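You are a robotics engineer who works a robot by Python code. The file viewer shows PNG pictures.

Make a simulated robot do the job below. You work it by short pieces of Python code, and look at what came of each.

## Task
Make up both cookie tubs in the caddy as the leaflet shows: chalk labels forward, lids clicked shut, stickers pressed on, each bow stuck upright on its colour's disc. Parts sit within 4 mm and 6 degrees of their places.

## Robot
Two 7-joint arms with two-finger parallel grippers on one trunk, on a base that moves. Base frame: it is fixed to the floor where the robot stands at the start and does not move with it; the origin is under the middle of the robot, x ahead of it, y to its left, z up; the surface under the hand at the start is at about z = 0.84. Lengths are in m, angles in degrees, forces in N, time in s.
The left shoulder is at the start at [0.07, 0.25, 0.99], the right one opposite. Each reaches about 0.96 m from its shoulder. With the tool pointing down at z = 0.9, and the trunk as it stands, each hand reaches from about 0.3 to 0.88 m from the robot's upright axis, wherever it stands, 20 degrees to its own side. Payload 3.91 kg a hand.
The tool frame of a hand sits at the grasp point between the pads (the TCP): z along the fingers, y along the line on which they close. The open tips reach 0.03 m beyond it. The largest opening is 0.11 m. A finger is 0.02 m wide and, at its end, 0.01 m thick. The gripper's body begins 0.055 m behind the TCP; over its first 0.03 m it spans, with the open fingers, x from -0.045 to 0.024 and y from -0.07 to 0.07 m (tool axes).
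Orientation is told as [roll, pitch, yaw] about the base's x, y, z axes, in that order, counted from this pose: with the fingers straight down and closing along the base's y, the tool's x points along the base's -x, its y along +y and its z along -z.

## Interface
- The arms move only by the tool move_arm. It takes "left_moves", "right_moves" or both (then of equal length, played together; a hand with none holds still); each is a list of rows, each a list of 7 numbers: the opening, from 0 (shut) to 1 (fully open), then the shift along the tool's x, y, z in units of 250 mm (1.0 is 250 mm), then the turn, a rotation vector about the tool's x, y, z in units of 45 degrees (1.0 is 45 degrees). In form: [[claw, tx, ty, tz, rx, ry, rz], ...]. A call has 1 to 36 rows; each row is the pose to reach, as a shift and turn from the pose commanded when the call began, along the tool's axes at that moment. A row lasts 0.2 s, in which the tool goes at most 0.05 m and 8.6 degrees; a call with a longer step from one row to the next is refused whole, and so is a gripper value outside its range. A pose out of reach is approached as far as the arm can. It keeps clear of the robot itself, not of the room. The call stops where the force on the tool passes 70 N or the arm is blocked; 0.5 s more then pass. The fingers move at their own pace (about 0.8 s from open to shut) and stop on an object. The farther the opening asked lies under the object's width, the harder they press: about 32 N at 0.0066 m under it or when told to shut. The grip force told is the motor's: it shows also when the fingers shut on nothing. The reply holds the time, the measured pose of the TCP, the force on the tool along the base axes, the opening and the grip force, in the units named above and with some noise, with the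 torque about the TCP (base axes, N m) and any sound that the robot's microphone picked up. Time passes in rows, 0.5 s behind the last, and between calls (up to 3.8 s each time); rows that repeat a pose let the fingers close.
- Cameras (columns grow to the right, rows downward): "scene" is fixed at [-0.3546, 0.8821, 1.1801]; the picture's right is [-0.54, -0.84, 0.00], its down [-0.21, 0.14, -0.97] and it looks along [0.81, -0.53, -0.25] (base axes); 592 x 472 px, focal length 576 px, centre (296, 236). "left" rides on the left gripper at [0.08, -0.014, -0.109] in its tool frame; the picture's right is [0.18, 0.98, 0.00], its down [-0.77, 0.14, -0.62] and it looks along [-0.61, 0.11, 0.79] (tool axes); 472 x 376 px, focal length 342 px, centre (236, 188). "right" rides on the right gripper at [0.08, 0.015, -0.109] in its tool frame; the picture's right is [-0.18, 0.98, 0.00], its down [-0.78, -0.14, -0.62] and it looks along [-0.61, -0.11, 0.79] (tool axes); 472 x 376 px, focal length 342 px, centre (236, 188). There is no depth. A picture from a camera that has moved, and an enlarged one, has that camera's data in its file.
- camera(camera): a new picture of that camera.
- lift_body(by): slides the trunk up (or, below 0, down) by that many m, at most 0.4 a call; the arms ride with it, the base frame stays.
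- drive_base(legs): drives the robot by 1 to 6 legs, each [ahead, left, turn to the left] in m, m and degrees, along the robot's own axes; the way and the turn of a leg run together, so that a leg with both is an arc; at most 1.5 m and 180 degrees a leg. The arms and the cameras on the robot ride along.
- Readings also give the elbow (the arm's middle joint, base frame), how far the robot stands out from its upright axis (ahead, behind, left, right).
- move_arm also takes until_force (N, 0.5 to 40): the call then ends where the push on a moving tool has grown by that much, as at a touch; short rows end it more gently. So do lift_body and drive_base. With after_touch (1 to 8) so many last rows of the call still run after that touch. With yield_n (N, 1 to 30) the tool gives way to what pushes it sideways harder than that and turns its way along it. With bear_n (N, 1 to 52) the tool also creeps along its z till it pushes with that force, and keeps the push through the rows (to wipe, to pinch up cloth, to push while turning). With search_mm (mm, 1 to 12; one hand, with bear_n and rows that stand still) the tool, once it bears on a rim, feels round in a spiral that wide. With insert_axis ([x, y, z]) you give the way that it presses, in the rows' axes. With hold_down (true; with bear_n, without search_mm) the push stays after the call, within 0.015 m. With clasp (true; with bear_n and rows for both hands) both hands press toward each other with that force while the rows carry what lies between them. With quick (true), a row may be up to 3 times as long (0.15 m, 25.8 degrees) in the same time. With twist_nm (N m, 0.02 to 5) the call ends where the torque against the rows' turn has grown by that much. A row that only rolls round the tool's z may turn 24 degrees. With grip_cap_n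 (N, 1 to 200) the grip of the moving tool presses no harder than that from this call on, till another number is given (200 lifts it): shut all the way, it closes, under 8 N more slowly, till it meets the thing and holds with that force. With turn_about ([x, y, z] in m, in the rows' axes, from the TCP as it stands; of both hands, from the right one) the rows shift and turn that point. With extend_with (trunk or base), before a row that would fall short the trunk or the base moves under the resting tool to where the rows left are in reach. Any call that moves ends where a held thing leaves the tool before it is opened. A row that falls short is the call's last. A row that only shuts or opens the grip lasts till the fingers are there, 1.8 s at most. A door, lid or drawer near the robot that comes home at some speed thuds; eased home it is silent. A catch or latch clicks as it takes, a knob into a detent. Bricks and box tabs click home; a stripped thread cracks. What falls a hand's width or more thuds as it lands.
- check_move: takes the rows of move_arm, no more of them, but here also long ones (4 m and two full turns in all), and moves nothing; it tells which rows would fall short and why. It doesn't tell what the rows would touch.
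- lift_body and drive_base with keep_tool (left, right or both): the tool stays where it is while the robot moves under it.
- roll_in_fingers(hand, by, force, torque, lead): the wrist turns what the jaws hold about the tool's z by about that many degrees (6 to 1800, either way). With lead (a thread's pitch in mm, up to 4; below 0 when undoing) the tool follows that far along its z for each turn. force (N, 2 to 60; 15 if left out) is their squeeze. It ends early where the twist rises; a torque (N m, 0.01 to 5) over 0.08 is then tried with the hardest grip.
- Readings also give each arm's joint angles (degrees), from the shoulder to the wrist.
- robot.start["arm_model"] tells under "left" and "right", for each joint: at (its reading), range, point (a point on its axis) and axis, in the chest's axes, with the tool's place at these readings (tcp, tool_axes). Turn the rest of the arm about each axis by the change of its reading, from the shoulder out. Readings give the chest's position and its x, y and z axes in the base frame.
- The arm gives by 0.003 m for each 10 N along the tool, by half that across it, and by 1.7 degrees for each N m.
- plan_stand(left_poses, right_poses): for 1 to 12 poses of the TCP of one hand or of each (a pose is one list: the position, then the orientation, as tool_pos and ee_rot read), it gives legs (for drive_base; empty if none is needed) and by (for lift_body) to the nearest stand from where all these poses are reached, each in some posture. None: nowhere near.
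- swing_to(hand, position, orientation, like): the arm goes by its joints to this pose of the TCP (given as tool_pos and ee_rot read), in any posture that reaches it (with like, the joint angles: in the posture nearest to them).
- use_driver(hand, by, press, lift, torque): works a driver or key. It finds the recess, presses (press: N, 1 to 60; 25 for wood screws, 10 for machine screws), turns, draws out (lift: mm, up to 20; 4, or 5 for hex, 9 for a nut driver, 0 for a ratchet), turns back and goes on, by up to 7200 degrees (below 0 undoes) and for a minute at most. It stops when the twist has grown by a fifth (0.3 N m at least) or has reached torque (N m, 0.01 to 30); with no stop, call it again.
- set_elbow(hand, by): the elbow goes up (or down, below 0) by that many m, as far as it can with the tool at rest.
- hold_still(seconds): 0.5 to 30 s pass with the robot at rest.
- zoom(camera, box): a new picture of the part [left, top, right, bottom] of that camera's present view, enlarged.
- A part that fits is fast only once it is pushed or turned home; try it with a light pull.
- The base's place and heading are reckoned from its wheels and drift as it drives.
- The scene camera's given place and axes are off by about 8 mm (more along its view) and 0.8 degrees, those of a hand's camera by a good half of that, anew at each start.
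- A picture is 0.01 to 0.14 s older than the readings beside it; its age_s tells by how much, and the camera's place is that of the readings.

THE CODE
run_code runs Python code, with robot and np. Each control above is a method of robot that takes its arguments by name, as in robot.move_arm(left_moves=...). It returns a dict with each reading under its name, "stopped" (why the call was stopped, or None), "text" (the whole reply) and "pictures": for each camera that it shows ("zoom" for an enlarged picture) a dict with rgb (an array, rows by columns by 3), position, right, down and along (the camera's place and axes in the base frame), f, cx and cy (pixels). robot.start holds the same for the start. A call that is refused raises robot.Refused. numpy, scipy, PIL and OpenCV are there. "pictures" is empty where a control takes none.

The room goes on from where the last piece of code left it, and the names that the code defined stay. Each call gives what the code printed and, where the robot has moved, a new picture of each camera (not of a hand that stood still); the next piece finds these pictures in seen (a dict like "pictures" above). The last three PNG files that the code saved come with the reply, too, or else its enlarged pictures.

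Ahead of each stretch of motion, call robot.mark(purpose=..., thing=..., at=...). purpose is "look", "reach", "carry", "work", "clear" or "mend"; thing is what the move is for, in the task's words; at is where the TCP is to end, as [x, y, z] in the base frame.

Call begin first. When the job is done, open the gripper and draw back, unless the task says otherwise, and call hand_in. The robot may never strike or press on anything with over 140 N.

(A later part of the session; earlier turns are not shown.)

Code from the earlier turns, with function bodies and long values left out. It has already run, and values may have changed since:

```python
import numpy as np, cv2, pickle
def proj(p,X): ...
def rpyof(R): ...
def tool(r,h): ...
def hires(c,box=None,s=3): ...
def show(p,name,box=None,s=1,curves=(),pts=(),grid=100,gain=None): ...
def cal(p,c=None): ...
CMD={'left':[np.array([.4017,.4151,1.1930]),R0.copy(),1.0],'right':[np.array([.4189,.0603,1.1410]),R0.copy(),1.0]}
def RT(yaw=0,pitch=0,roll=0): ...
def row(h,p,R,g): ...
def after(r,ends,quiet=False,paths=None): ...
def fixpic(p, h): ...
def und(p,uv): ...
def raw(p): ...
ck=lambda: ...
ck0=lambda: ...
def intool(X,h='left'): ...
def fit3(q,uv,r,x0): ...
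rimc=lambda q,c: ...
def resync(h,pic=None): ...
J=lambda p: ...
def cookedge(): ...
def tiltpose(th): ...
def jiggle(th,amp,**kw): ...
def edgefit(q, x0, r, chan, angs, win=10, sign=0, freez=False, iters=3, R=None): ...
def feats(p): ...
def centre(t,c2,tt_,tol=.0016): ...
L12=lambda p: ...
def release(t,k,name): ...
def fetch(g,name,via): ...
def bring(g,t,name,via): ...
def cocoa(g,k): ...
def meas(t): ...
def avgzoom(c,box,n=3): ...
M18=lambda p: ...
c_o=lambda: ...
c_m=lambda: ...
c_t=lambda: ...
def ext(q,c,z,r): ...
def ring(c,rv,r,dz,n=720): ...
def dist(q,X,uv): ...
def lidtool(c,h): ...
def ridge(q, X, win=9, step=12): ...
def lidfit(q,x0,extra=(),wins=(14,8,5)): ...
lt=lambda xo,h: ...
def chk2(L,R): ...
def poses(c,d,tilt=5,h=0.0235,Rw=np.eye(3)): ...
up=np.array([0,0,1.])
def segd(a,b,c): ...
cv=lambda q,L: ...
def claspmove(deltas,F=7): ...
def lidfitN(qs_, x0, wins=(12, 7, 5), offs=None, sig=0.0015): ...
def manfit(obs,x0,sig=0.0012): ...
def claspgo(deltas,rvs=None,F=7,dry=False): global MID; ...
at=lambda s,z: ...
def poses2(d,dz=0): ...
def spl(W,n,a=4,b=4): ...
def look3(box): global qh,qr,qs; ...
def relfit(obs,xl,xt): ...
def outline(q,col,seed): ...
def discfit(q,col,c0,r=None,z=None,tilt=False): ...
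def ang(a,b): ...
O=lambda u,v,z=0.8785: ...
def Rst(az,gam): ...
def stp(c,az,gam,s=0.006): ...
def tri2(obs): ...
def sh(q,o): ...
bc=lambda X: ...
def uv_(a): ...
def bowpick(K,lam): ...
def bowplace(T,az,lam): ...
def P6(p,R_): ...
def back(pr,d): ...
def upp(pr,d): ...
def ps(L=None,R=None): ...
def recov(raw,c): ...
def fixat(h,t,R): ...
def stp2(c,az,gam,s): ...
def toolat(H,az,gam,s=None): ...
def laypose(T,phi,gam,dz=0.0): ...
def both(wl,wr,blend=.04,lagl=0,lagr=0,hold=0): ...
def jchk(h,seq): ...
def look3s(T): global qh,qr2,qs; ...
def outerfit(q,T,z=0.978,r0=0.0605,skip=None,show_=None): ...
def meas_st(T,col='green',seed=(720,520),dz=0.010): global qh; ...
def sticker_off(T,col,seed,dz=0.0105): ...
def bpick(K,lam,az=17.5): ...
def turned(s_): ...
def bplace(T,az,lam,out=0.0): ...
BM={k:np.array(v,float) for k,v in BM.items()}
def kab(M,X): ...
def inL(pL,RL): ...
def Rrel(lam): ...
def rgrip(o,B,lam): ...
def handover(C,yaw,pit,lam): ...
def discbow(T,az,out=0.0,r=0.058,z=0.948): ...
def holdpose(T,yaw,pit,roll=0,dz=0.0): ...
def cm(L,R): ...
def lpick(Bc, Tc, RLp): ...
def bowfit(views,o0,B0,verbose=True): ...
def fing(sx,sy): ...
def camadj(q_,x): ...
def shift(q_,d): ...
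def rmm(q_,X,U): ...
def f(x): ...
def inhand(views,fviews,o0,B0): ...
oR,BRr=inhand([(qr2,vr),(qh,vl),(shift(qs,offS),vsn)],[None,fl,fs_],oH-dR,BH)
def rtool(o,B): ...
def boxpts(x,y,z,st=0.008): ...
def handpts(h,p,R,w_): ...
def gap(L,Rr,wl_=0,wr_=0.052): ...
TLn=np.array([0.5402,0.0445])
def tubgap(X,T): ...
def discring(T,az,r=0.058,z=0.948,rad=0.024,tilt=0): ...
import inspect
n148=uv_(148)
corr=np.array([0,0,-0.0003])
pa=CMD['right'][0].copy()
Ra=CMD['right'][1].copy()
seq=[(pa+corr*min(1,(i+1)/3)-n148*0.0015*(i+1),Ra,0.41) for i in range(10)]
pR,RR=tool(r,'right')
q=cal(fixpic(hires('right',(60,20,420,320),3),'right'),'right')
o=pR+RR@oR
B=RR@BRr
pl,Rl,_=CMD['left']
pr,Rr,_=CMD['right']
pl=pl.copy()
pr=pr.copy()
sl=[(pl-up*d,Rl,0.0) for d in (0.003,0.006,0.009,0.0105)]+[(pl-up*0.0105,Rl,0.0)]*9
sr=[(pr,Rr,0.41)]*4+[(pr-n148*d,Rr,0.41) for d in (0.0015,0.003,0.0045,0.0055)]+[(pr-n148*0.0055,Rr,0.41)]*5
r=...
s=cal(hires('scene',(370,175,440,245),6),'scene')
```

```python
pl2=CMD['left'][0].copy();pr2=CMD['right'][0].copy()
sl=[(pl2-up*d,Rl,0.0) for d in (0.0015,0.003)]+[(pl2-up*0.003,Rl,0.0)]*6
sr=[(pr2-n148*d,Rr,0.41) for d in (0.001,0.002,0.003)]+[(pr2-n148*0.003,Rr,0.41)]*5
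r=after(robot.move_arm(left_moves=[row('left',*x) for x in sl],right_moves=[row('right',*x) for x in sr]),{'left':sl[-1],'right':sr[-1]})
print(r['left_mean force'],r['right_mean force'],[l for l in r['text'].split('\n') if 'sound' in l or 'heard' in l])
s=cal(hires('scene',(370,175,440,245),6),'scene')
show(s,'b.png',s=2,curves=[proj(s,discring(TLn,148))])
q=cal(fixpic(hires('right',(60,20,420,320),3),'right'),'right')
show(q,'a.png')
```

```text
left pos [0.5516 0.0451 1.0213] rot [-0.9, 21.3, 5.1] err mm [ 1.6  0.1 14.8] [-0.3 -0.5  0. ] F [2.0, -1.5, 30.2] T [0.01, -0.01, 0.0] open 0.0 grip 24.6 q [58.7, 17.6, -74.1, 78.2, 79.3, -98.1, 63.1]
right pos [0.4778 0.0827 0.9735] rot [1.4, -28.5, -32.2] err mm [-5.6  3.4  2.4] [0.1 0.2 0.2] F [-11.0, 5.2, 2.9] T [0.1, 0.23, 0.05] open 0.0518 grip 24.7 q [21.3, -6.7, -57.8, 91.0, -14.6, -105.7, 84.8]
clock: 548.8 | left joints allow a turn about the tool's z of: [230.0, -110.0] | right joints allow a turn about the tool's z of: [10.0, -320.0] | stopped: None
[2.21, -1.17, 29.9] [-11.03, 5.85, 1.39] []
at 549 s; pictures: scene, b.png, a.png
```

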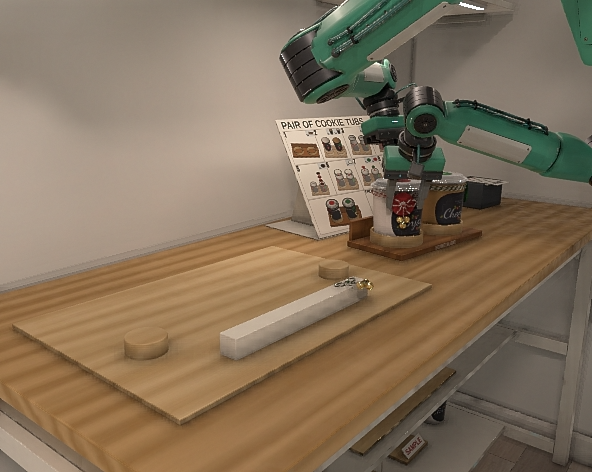

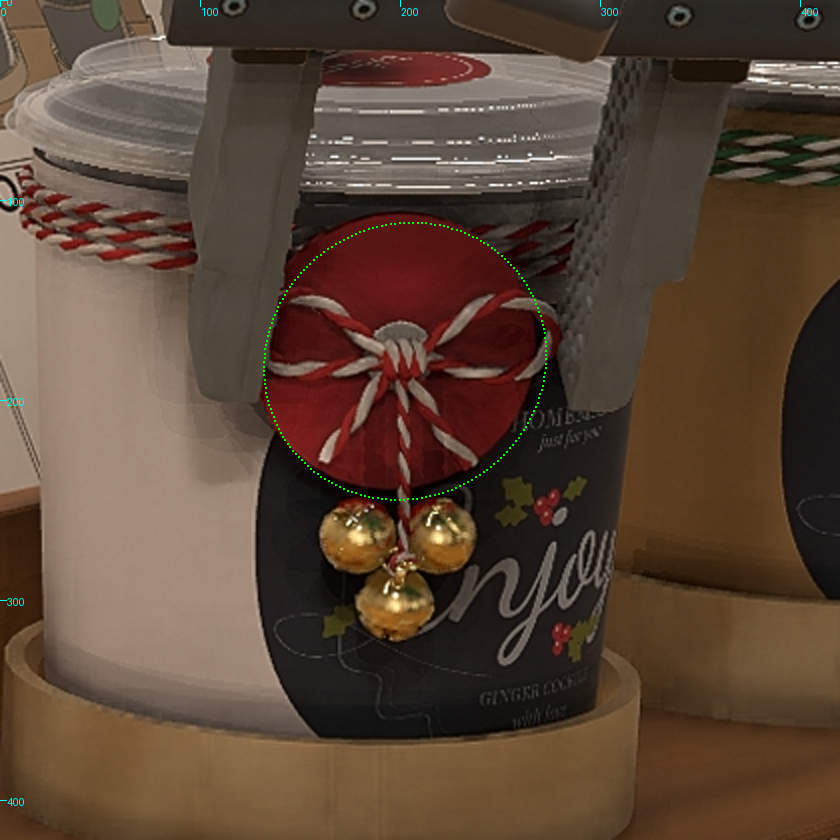

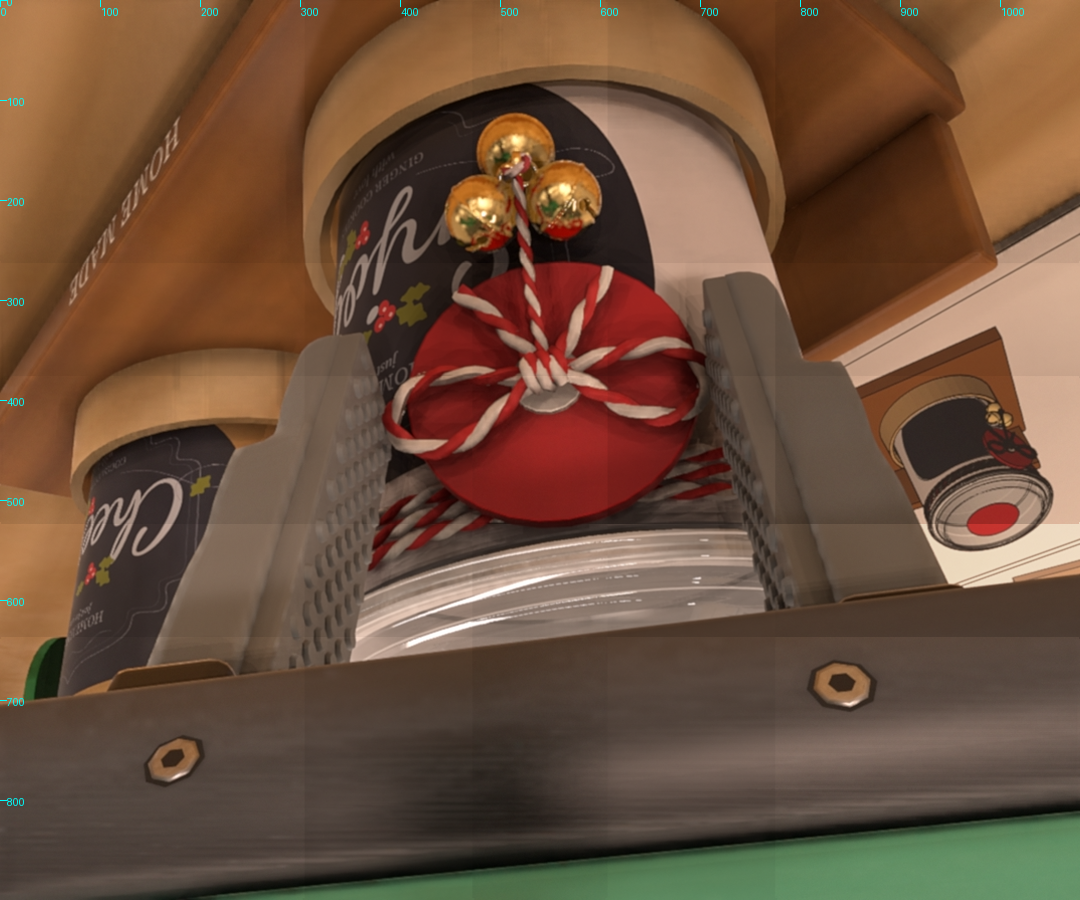

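```python
pr3=CMD['right'][0].copy()
sr=[(pr3+n148*d,Rr,0.41) for d in (0.003,0.006,0.0085,0.0098,0.0108)]+[(pr3+n148*0.0108,Rr,0.41)]*3
robot.mark(purpose='work',thing='red bow',at=list(map(float,sr[-1][0])))
r=after(robot.move_arm(right_moves=[row('right',*x) for x in sr]),{'right':sr[-1]})
print(r.get('left_mean force'),r['left_force'],r['right_mean force'],np.array(r['right_mean force'])@n148)
s=cal(hires('scene',(370,175,440,245),6),'scene')
show(s,'b.png',s=2,curves=[proj(s,discring(TLn,148))])
q=cal(fixpic(hires('right',(60,20,420,320),3),'right'),'right')
show(q,'a.png')
```

```text
right pos [0.4739 0.0855 0.9718] rot [1.4, -29.1, -32.4] err mm [-0.4  0.4  0.7] [-0.2 -0.3  0. ] F [-0.4, 0.6, 0.5] T [-0.02, 0.02, -0.01] open 0.0518 grip 24.6 q [20.7, -6.9, -58.6, 91.0, -15.7, -105.9, 85.4]
clock: 550.5 | right joints allow a turn about the tool's z of: [10.0, -320.0] | stopped: None
[-0.25, 0.63, 30.96] [0.4, 0.7, 31.8] [0.12, 0.05, 0.27] -0.07526980832711087
at 551 s; pictures: scene, right, b.png, a.png
```

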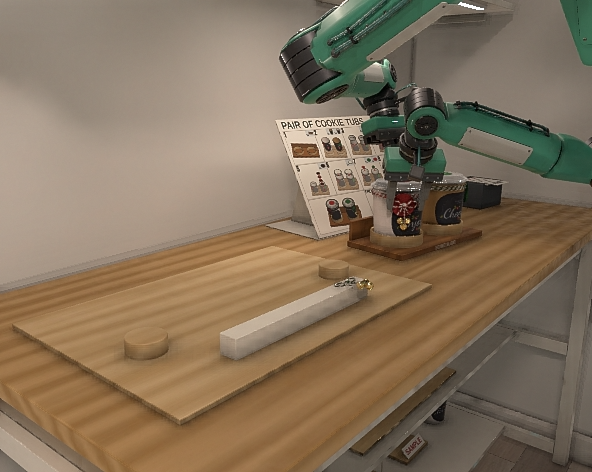

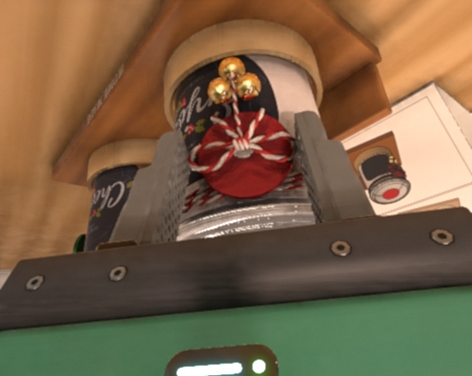

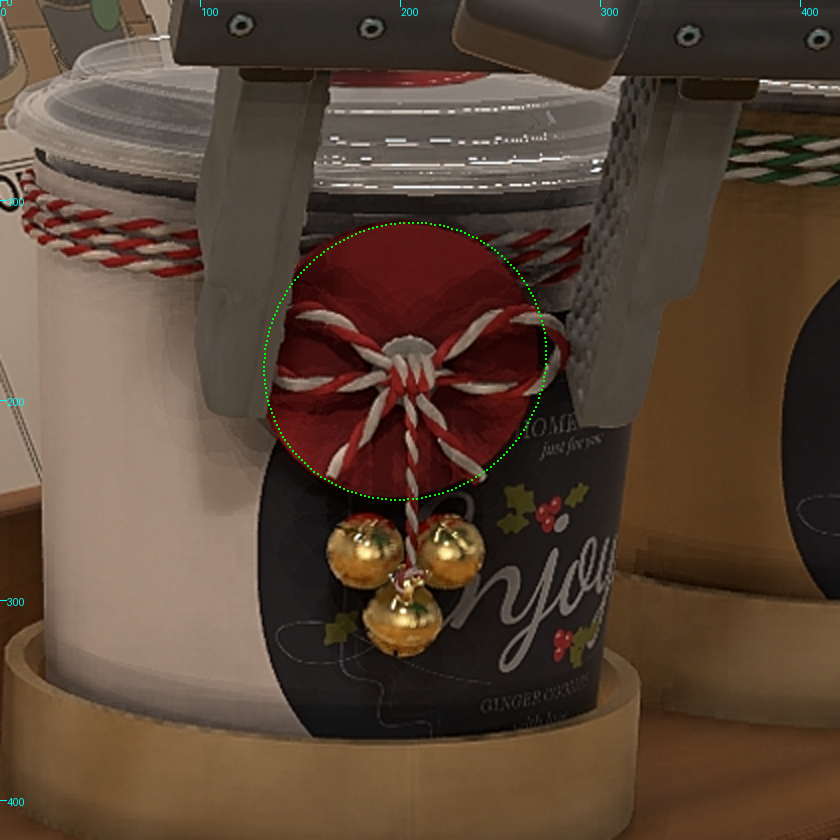

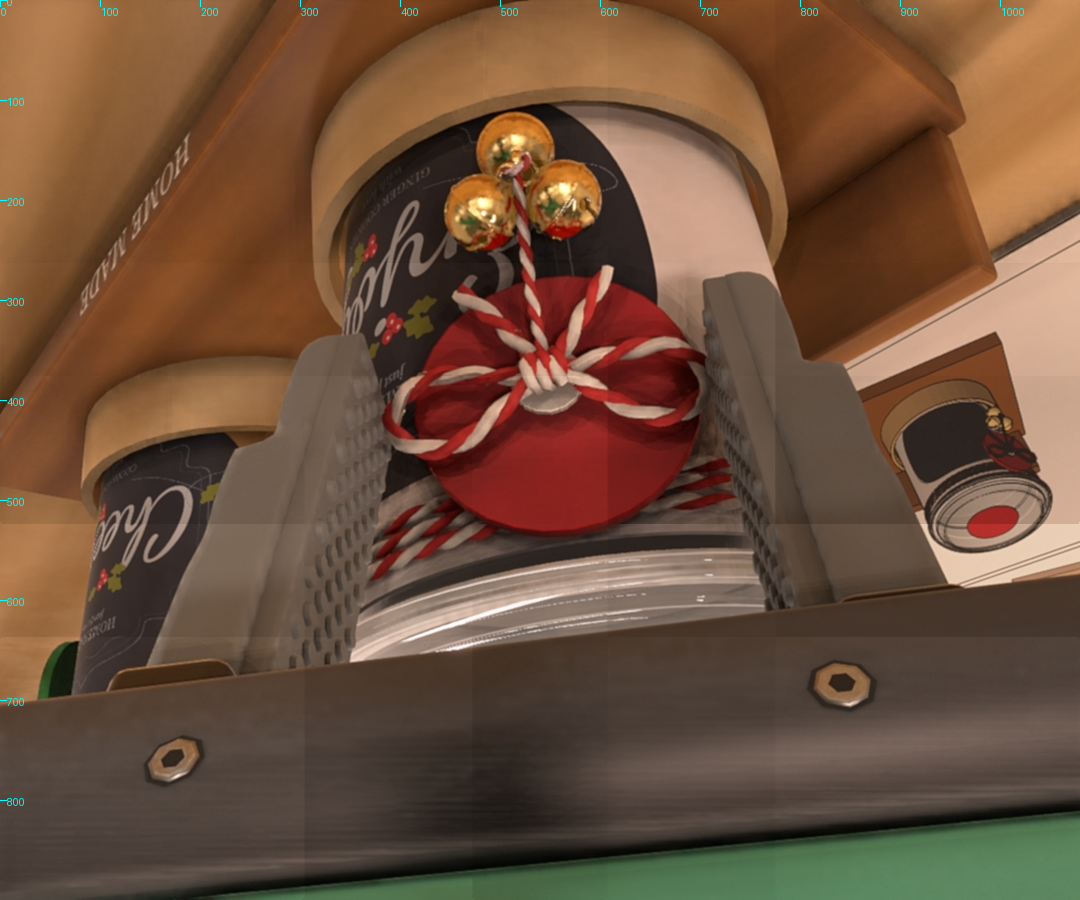

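```python
pr4=CMD['right'][0].copy();print((pr4-pr3)@n148)
tgt=pr3-n148*0.0015-up*0.0003
pth=[pr4+n148*0.005,pr4+n148*0.010,pr4+n148*0.010,pr4+n148*0.005,pr4]+[pr4+(tgt-pr4)*f for f in (0.25,0.45,0.6,0.75,0.9,1)]+[tgt]*6
sr=[(p_,Rr,0.41) for p_ in pth]
robot.mark(purpose='work',thing='red bow',at=list(map(float,tgt)))
r=after(robot.move_arm(right_moves=[row('right',*x) for x in sr]),{'right':sr[-1]})
print(r.get('left_mean force'),r['right_mean force'],np.array(r['right_mean force'])@n148)
print([l for l in r['text'].split('\n') if not l.startswith(('left','right','chest'))])
s=cal(hires('scene',(370,175,440,245),6),'scene')
show(s,'b.png',s=2,curves=[proj(s,discring(TLn,148))])
q=cal(fixpic(hires('right',(60,20,420,320),3),'right'),'right')
show(q,'a.png')
```

```text
0.011043159459199089
right pos [0.4785 0.0843 0.9747] rot [1.3, -28.3, -32.2] err mm [-6.2  5.7  3.9] [0.1 0.4 0.2] F [-14.7, 7.4, 4.3] T [0.12, 0.26, 0.01] open 0.0518 grip 24.7 q [21.1, -6.8, -57.4, 91.0, -14.8, -105.7, 84.3]
clock: 554.0 | right joints allow a turn about the tool's z of: [10.0, -320.0] | stopped: None
[3.66, -2.24, 29.0] [-14.83, 7.15, 4.19] 16.36547600526721
['clock: 554.0', 'trunk travel left (down, up): [-0.847, 0.093]', 'robot x, y, heading: [0.0002, -0.0024, -0.1]', 'stands out: [0.684, 0.29, 0.435, 0.314]']
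at 554 s; pictures: scene, right, b.png, a.png
```

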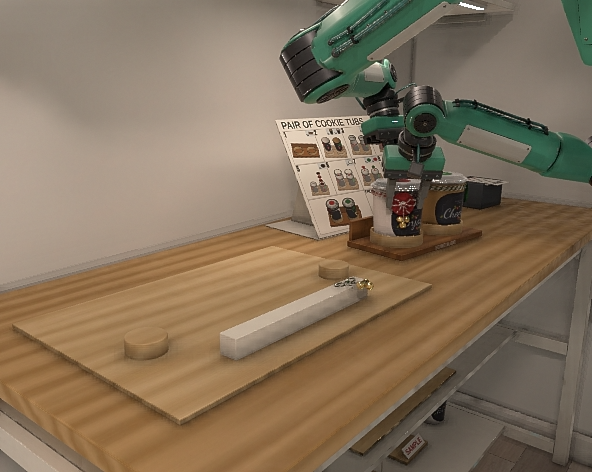

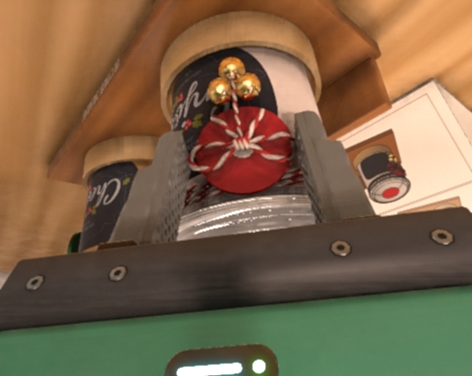

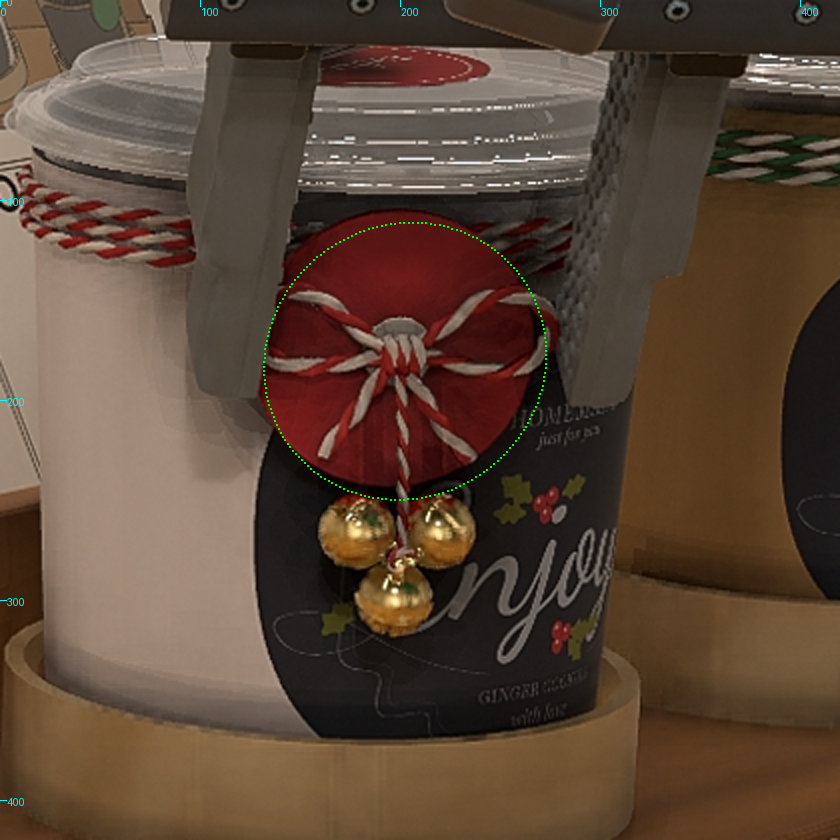

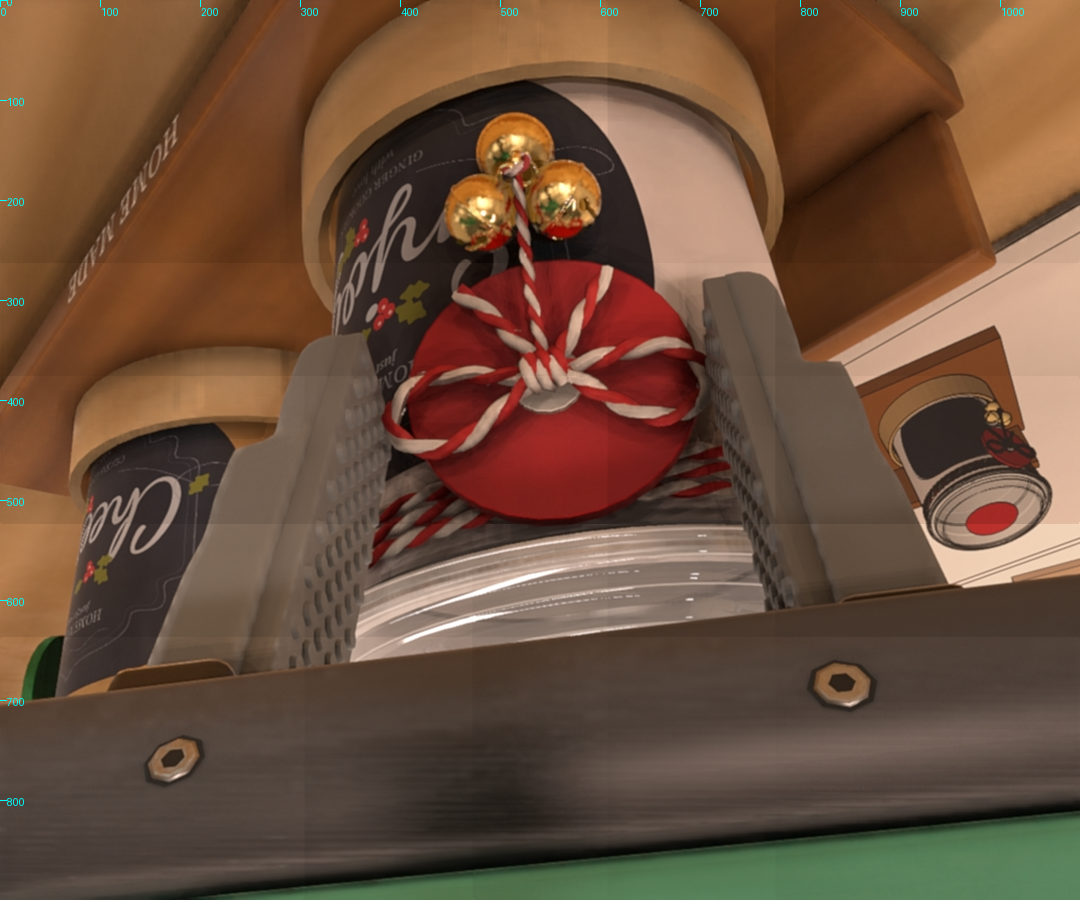

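```python
pr5=CMD['right'][0].copy()
sr=[(pr5+n148*d+up*0.0003*d/0.008,Rr,0.41) for d in (0.002,0.004,0.006,0.0073,0.008)]
sr+=[sr[-1]]*3
robot.mark(purpose='work',thing='red bow',at=list(map(float,sr[-1][0])))
r=after(robot.move_arm(right_moves=[row('right',*x) for x in sr]),{'right':sr[-1]})
print(r.get('left_mean force'),r['right_mean force'],np.array(r['right_mean force'])@n148, (CMD['right'][0]-sr[-1][0]))
CMD['right'][0]=sr[-1][0].copy()
s=cal(hires('scene',(370,175,440,245),6),'scene')
show(s,'b.png',s=2,curves=[proj(s,discring(TLn,148))])
q=cal(fixpic(hires('right',(60,20,420,320),3),'right'),'right')
show(q,'a.png')
```

```text
right pos [0.4781 0.0827 0.9718] rot [1.3, -29.0, -32.3] err mm [ 0.2 -0.1  0.7] [-0.3 -0.2  0.1] F [-0.3, 0.0, 0.3] T [0.0, -0.01, 0.0] open 0.0518 grip 24.6 q [20.8, -6.9, -57.9, 91.0, -15.8, -105.7, 84.8]
clock: 555.7 | right joints allow a turn about the tool's z of: [10.0, -320.0] | stopped: None
[0.05, 0.67, 31.34] [-0.4, 0.34, -0.44] 0.5193917883018601 [ 0.0001 -0.      0.0002]
at 556 s; pictures: scene, b.png, a.png
```

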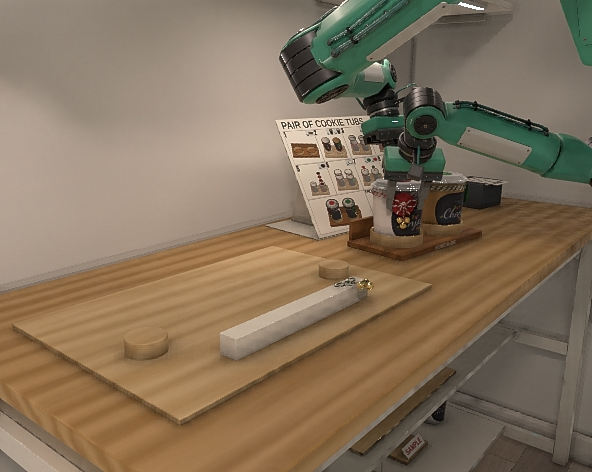

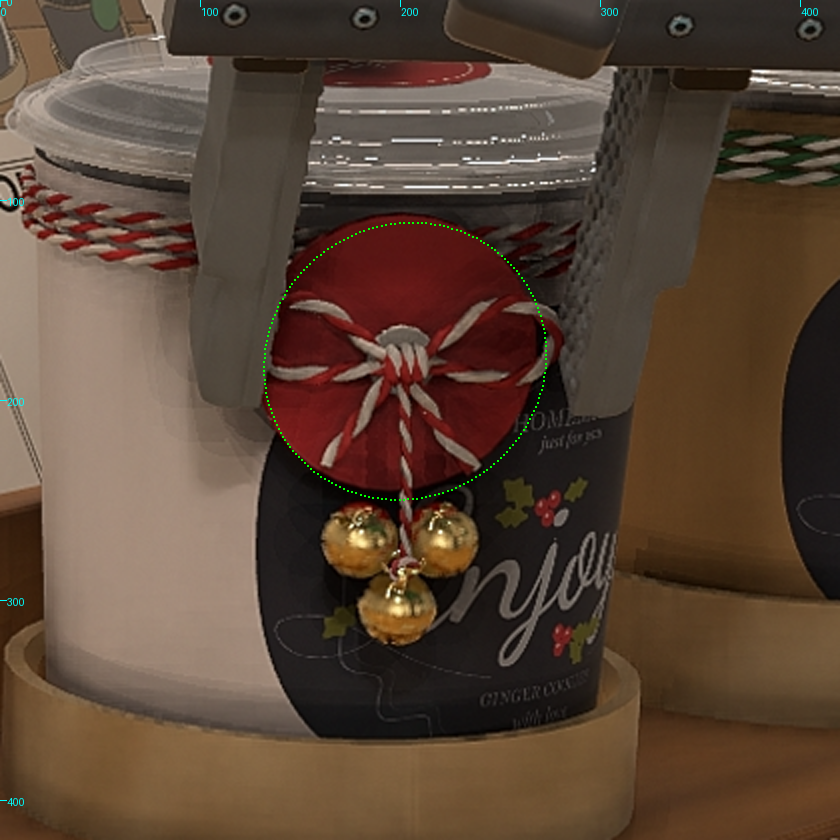

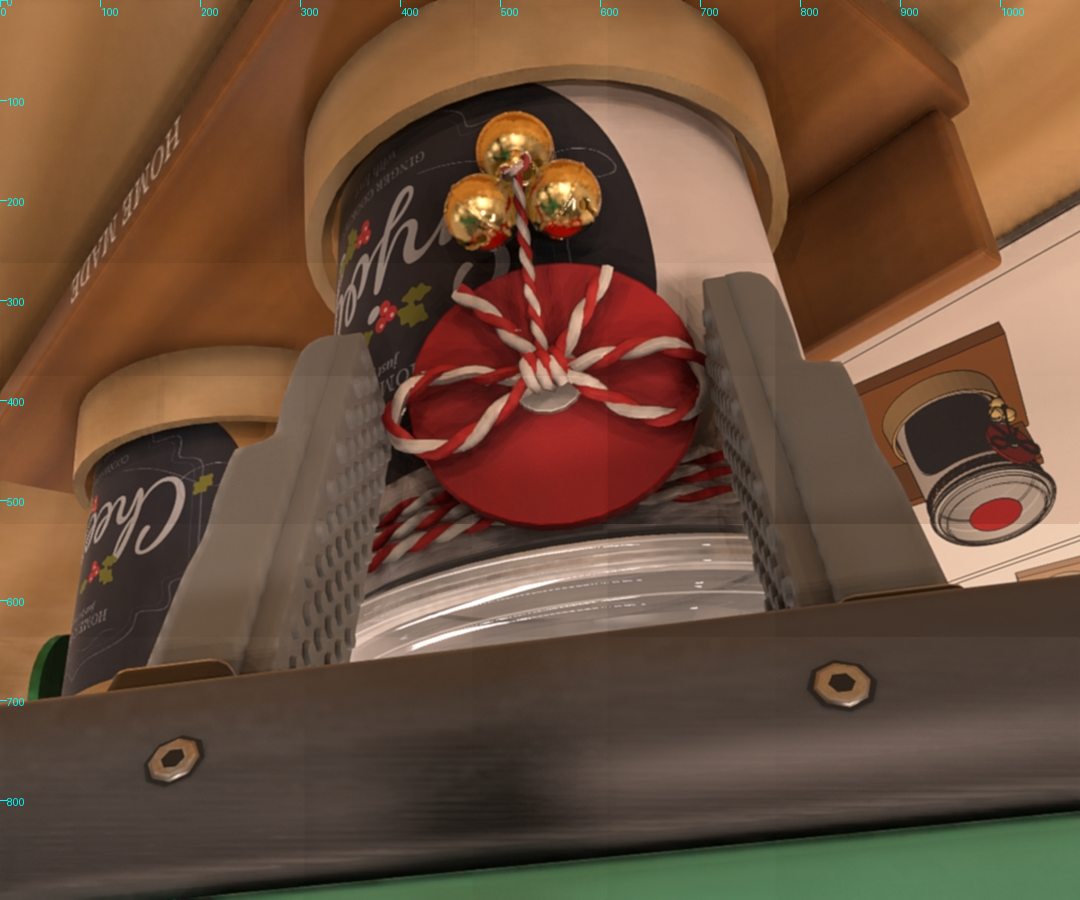

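```python
pr6=CMD['right'][0].copy()
sr=[(pr6+n148*d,Rr,0.41) for d in (0.0007,0.0014)]
sr+=[sr[-1]]*3
r=after(robot.move_arm(right_moves=[row('right',*x) for x in sr]),{'right':sr[-1]})
print(r.get('left_mean force'),r['right_mean force'],np.array(r['right_mean force'])@n148, (CMD['right'][0]-sr[-1][0]))
CMD['right'][0]=sr[-1][0].copy()
s=cal(hires('scene',(370,175,440,245),6),'scene')
show(s,'b.png',s=2,curves=[proj(s,discring(TLn,148))])
q=cal(fixpic(hires('right',(60,20,420,320),3),'right'),'right')
show(q,'a.png')
```

```text
right pos [0.4747 0.0841 0.9713] rot [1.3, -29.0, -32.3] err mm [-2.   0.6  0.2] [-0.3 -0.2  0.1] F [0.1, 0.0, -1.1] T [-0.01, -0.02, 0.03] open 0.0518 grip 24.3 q [20.7, -6.9, -58.0, 91.1, -15.9, -105.8, 84.9]
clock: 556.8 | right joints allow a turn about the tool's z of: [10.0, -320.0] | stopped: None
[0.75, 0.21, 30.78] [-0.01, -0.02, 0.51] -0.0021179043230998393 [-0.0005  0.0001  0.    ]
at 557 s; pictures: scene, b.png, a.png
```

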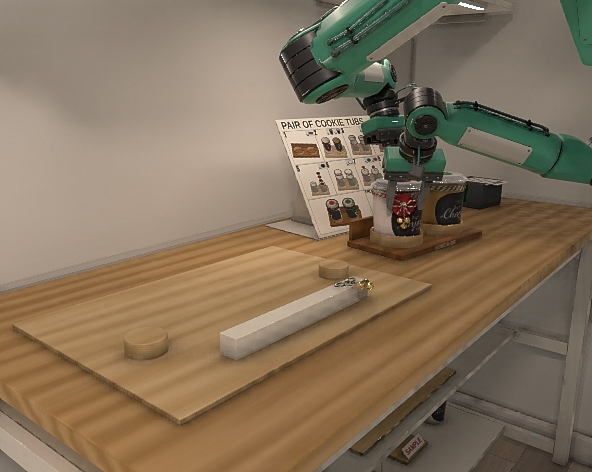

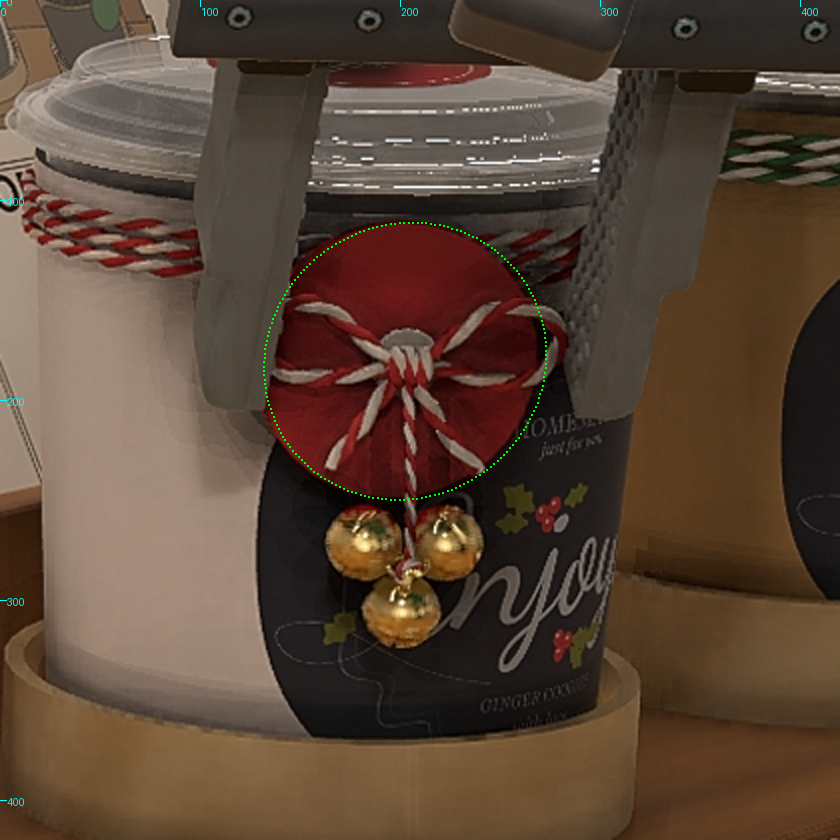

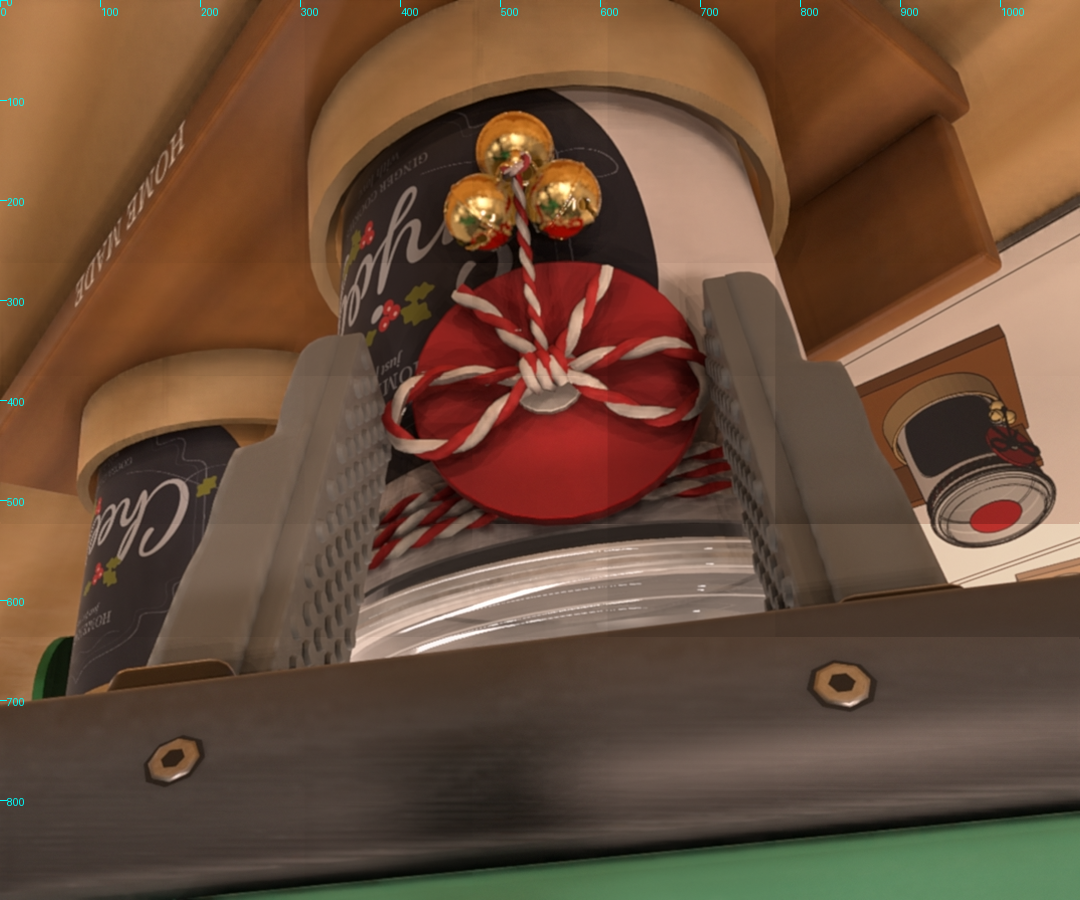

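```python
import linecache
ks=[k for k in linecache.cache if not k.endswith('.py')]
q2=hires('right',(335,85,472,215),6);show(q2,'a.png',grid=0)
s2=hires('scene',(272,110,392,245),6);show(s2,'b.png',s=1.5,grid=0)
```

```text
at 557 s; pictures: a.png, b.png
```

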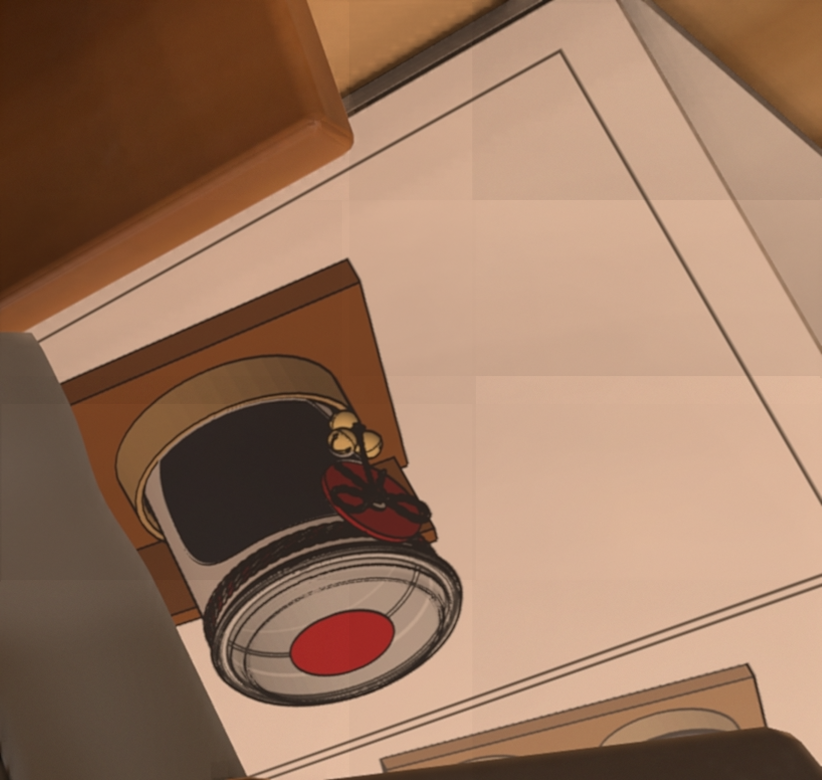

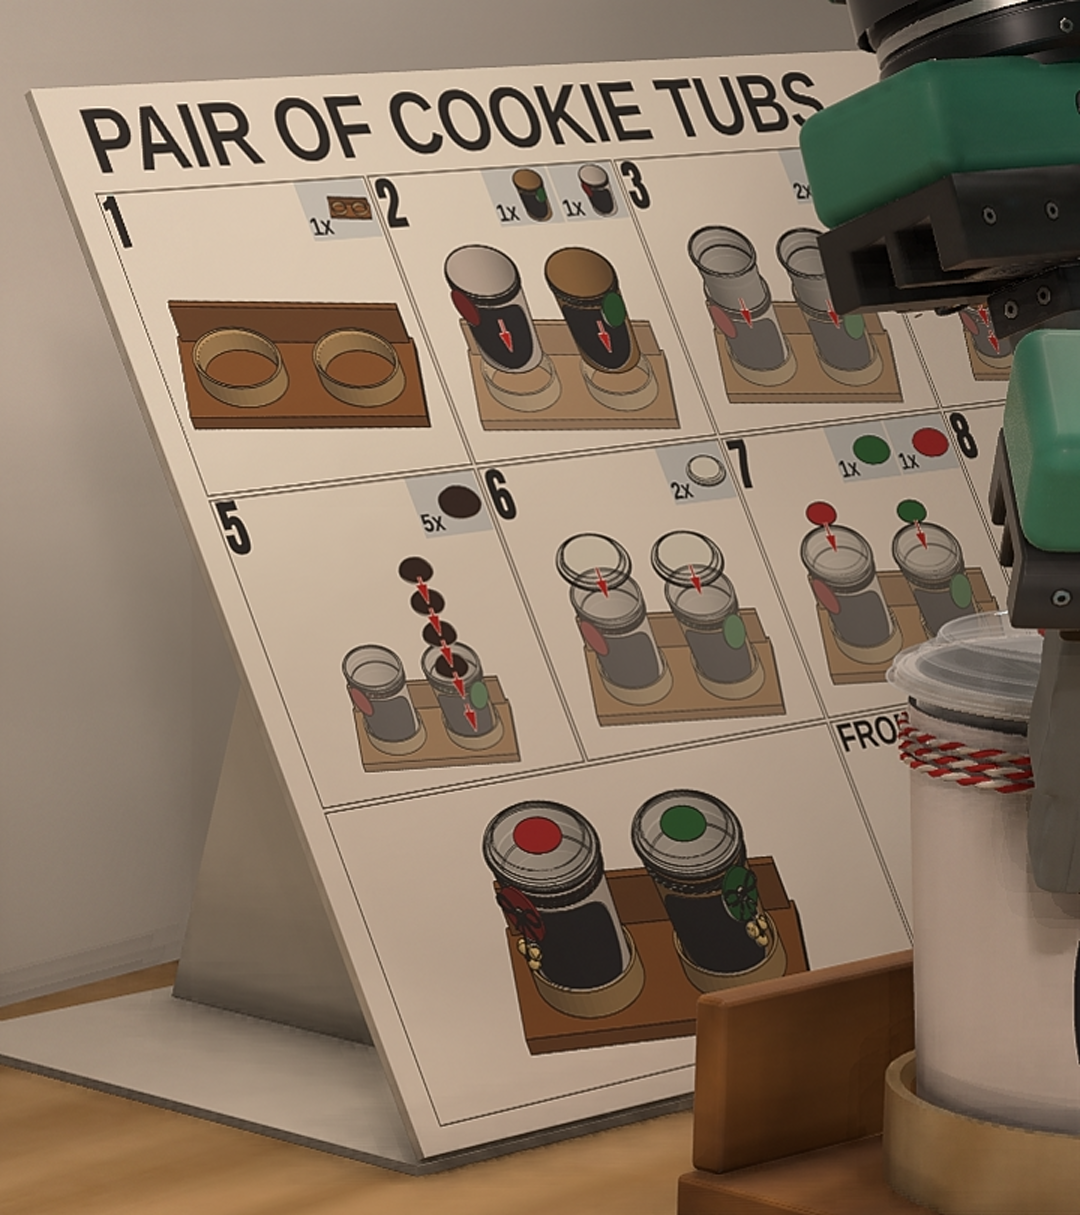

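```python
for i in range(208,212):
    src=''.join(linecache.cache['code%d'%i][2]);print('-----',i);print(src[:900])
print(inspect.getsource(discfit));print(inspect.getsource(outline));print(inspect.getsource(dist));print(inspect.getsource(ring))
q6=cal(fixpic(hires('right',(170,45,320,215),6),'right'),'right');show(q6,'a.png')
ql=cal(fixpic(hires('left',None,2),'left'),'left');show(ql,'b.png')
s12=cal(hires('scene',(385,188,425,236),6),'scene');show(s12,'c.png',s=3.5,grid=20)
```

```text
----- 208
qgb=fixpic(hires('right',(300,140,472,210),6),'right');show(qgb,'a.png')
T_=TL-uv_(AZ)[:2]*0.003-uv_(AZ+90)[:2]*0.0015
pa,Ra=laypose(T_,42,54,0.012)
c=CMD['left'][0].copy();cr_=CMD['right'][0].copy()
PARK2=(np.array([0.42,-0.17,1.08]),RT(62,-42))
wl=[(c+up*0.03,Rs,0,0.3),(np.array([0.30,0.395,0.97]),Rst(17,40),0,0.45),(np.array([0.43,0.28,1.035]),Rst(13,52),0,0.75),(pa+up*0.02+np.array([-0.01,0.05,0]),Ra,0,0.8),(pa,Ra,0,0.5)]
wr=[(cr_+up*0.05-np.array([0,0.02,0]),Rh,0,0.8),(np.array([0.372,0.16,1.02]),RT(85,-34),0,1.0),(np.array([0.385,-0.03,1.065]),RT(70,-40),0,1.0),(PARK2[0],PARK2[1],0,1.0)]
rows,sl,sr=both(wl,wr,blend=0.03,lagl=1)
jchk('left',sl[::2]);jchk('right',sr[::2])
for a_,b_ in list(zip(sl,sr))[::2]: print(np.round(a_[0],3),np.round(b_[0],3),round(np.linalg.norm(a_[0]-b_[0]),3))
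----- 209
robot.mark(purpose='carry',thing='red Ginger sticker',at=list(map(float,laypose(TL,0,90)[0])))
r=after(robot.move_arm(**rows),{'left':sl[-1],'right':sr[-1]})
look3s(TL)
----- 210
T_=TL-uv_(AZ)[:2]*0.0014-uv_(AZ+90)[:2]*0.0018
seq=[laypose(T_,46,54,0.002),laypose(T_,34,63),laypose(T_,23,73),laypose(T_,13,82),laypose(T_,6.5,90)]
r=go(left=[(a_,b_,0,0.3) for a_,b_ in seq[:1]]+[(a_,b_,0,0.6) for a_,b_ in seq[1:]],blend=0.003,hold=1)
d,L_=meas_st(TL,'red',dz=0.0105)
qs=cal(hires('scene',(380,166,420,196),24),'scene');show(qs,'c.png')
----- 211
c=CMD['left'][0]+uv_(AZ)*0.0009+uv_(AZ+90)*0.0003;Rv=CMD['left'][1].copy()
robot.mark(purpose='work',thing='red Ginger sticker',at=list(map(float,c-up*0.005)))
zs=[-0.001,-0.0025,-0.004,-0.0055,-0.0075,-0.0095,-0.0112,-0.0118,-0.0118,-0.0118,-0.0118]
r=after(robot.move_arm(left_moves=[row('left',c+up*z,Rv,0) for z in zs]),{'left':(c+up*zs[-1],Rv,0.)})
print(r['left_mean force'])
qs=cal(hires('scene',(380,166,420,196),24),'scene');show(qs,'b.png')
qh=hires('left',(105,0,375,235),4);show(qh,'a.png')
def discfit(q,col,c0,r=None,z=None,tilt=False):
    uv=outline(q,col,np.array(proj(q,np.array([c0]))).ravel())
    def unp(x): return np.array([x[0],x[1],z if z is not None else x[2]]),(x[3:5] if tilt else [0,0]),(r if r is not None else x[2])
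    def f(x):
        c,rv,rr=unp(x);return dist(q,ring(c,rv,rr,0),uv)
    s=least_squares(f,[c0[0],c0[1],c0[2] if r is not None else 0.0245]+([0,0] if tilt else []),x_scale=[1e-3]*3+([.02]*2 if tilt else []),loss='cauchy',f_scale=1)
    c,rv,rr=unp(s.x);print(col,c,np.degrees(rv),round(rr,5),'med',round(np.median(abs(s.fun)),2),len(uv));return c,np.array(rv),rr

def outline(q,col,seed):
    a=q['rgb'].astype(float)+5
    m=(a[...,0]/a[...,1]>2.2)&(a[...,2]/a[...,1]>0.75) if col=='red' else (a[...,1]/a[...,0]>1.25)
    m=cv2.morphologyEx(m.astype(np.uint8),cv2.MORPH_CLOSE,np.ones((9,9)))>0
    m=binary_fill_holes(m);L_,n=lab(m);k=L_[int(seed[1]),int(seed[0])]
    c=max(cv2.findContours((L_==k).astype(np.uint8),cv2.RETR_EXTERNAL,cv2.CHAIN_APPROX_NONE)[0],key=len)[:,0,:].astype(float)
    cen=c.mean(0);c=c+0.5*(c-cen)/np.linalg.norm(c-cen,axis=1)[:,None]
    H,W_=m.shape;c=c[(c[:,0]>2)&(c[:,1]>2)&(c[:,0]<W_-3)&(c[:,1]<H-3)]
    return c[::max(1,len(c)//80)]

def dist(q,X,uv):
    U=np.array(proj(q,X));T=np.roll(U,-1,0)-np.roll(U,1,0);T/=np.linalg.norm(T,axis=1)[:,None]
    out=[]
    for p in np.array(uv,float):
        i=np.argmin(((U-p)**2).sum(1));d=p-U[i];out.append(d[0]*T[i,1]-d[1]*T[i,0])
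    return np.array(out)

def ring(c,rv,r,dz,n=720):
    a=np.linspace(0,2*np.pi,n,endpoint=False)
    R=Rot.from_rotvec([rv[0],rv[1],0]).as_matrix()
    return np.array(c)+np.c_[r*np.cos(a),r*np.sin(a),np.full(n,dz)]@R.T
at 557 s; pictures: a.png, b.png, c.png
```

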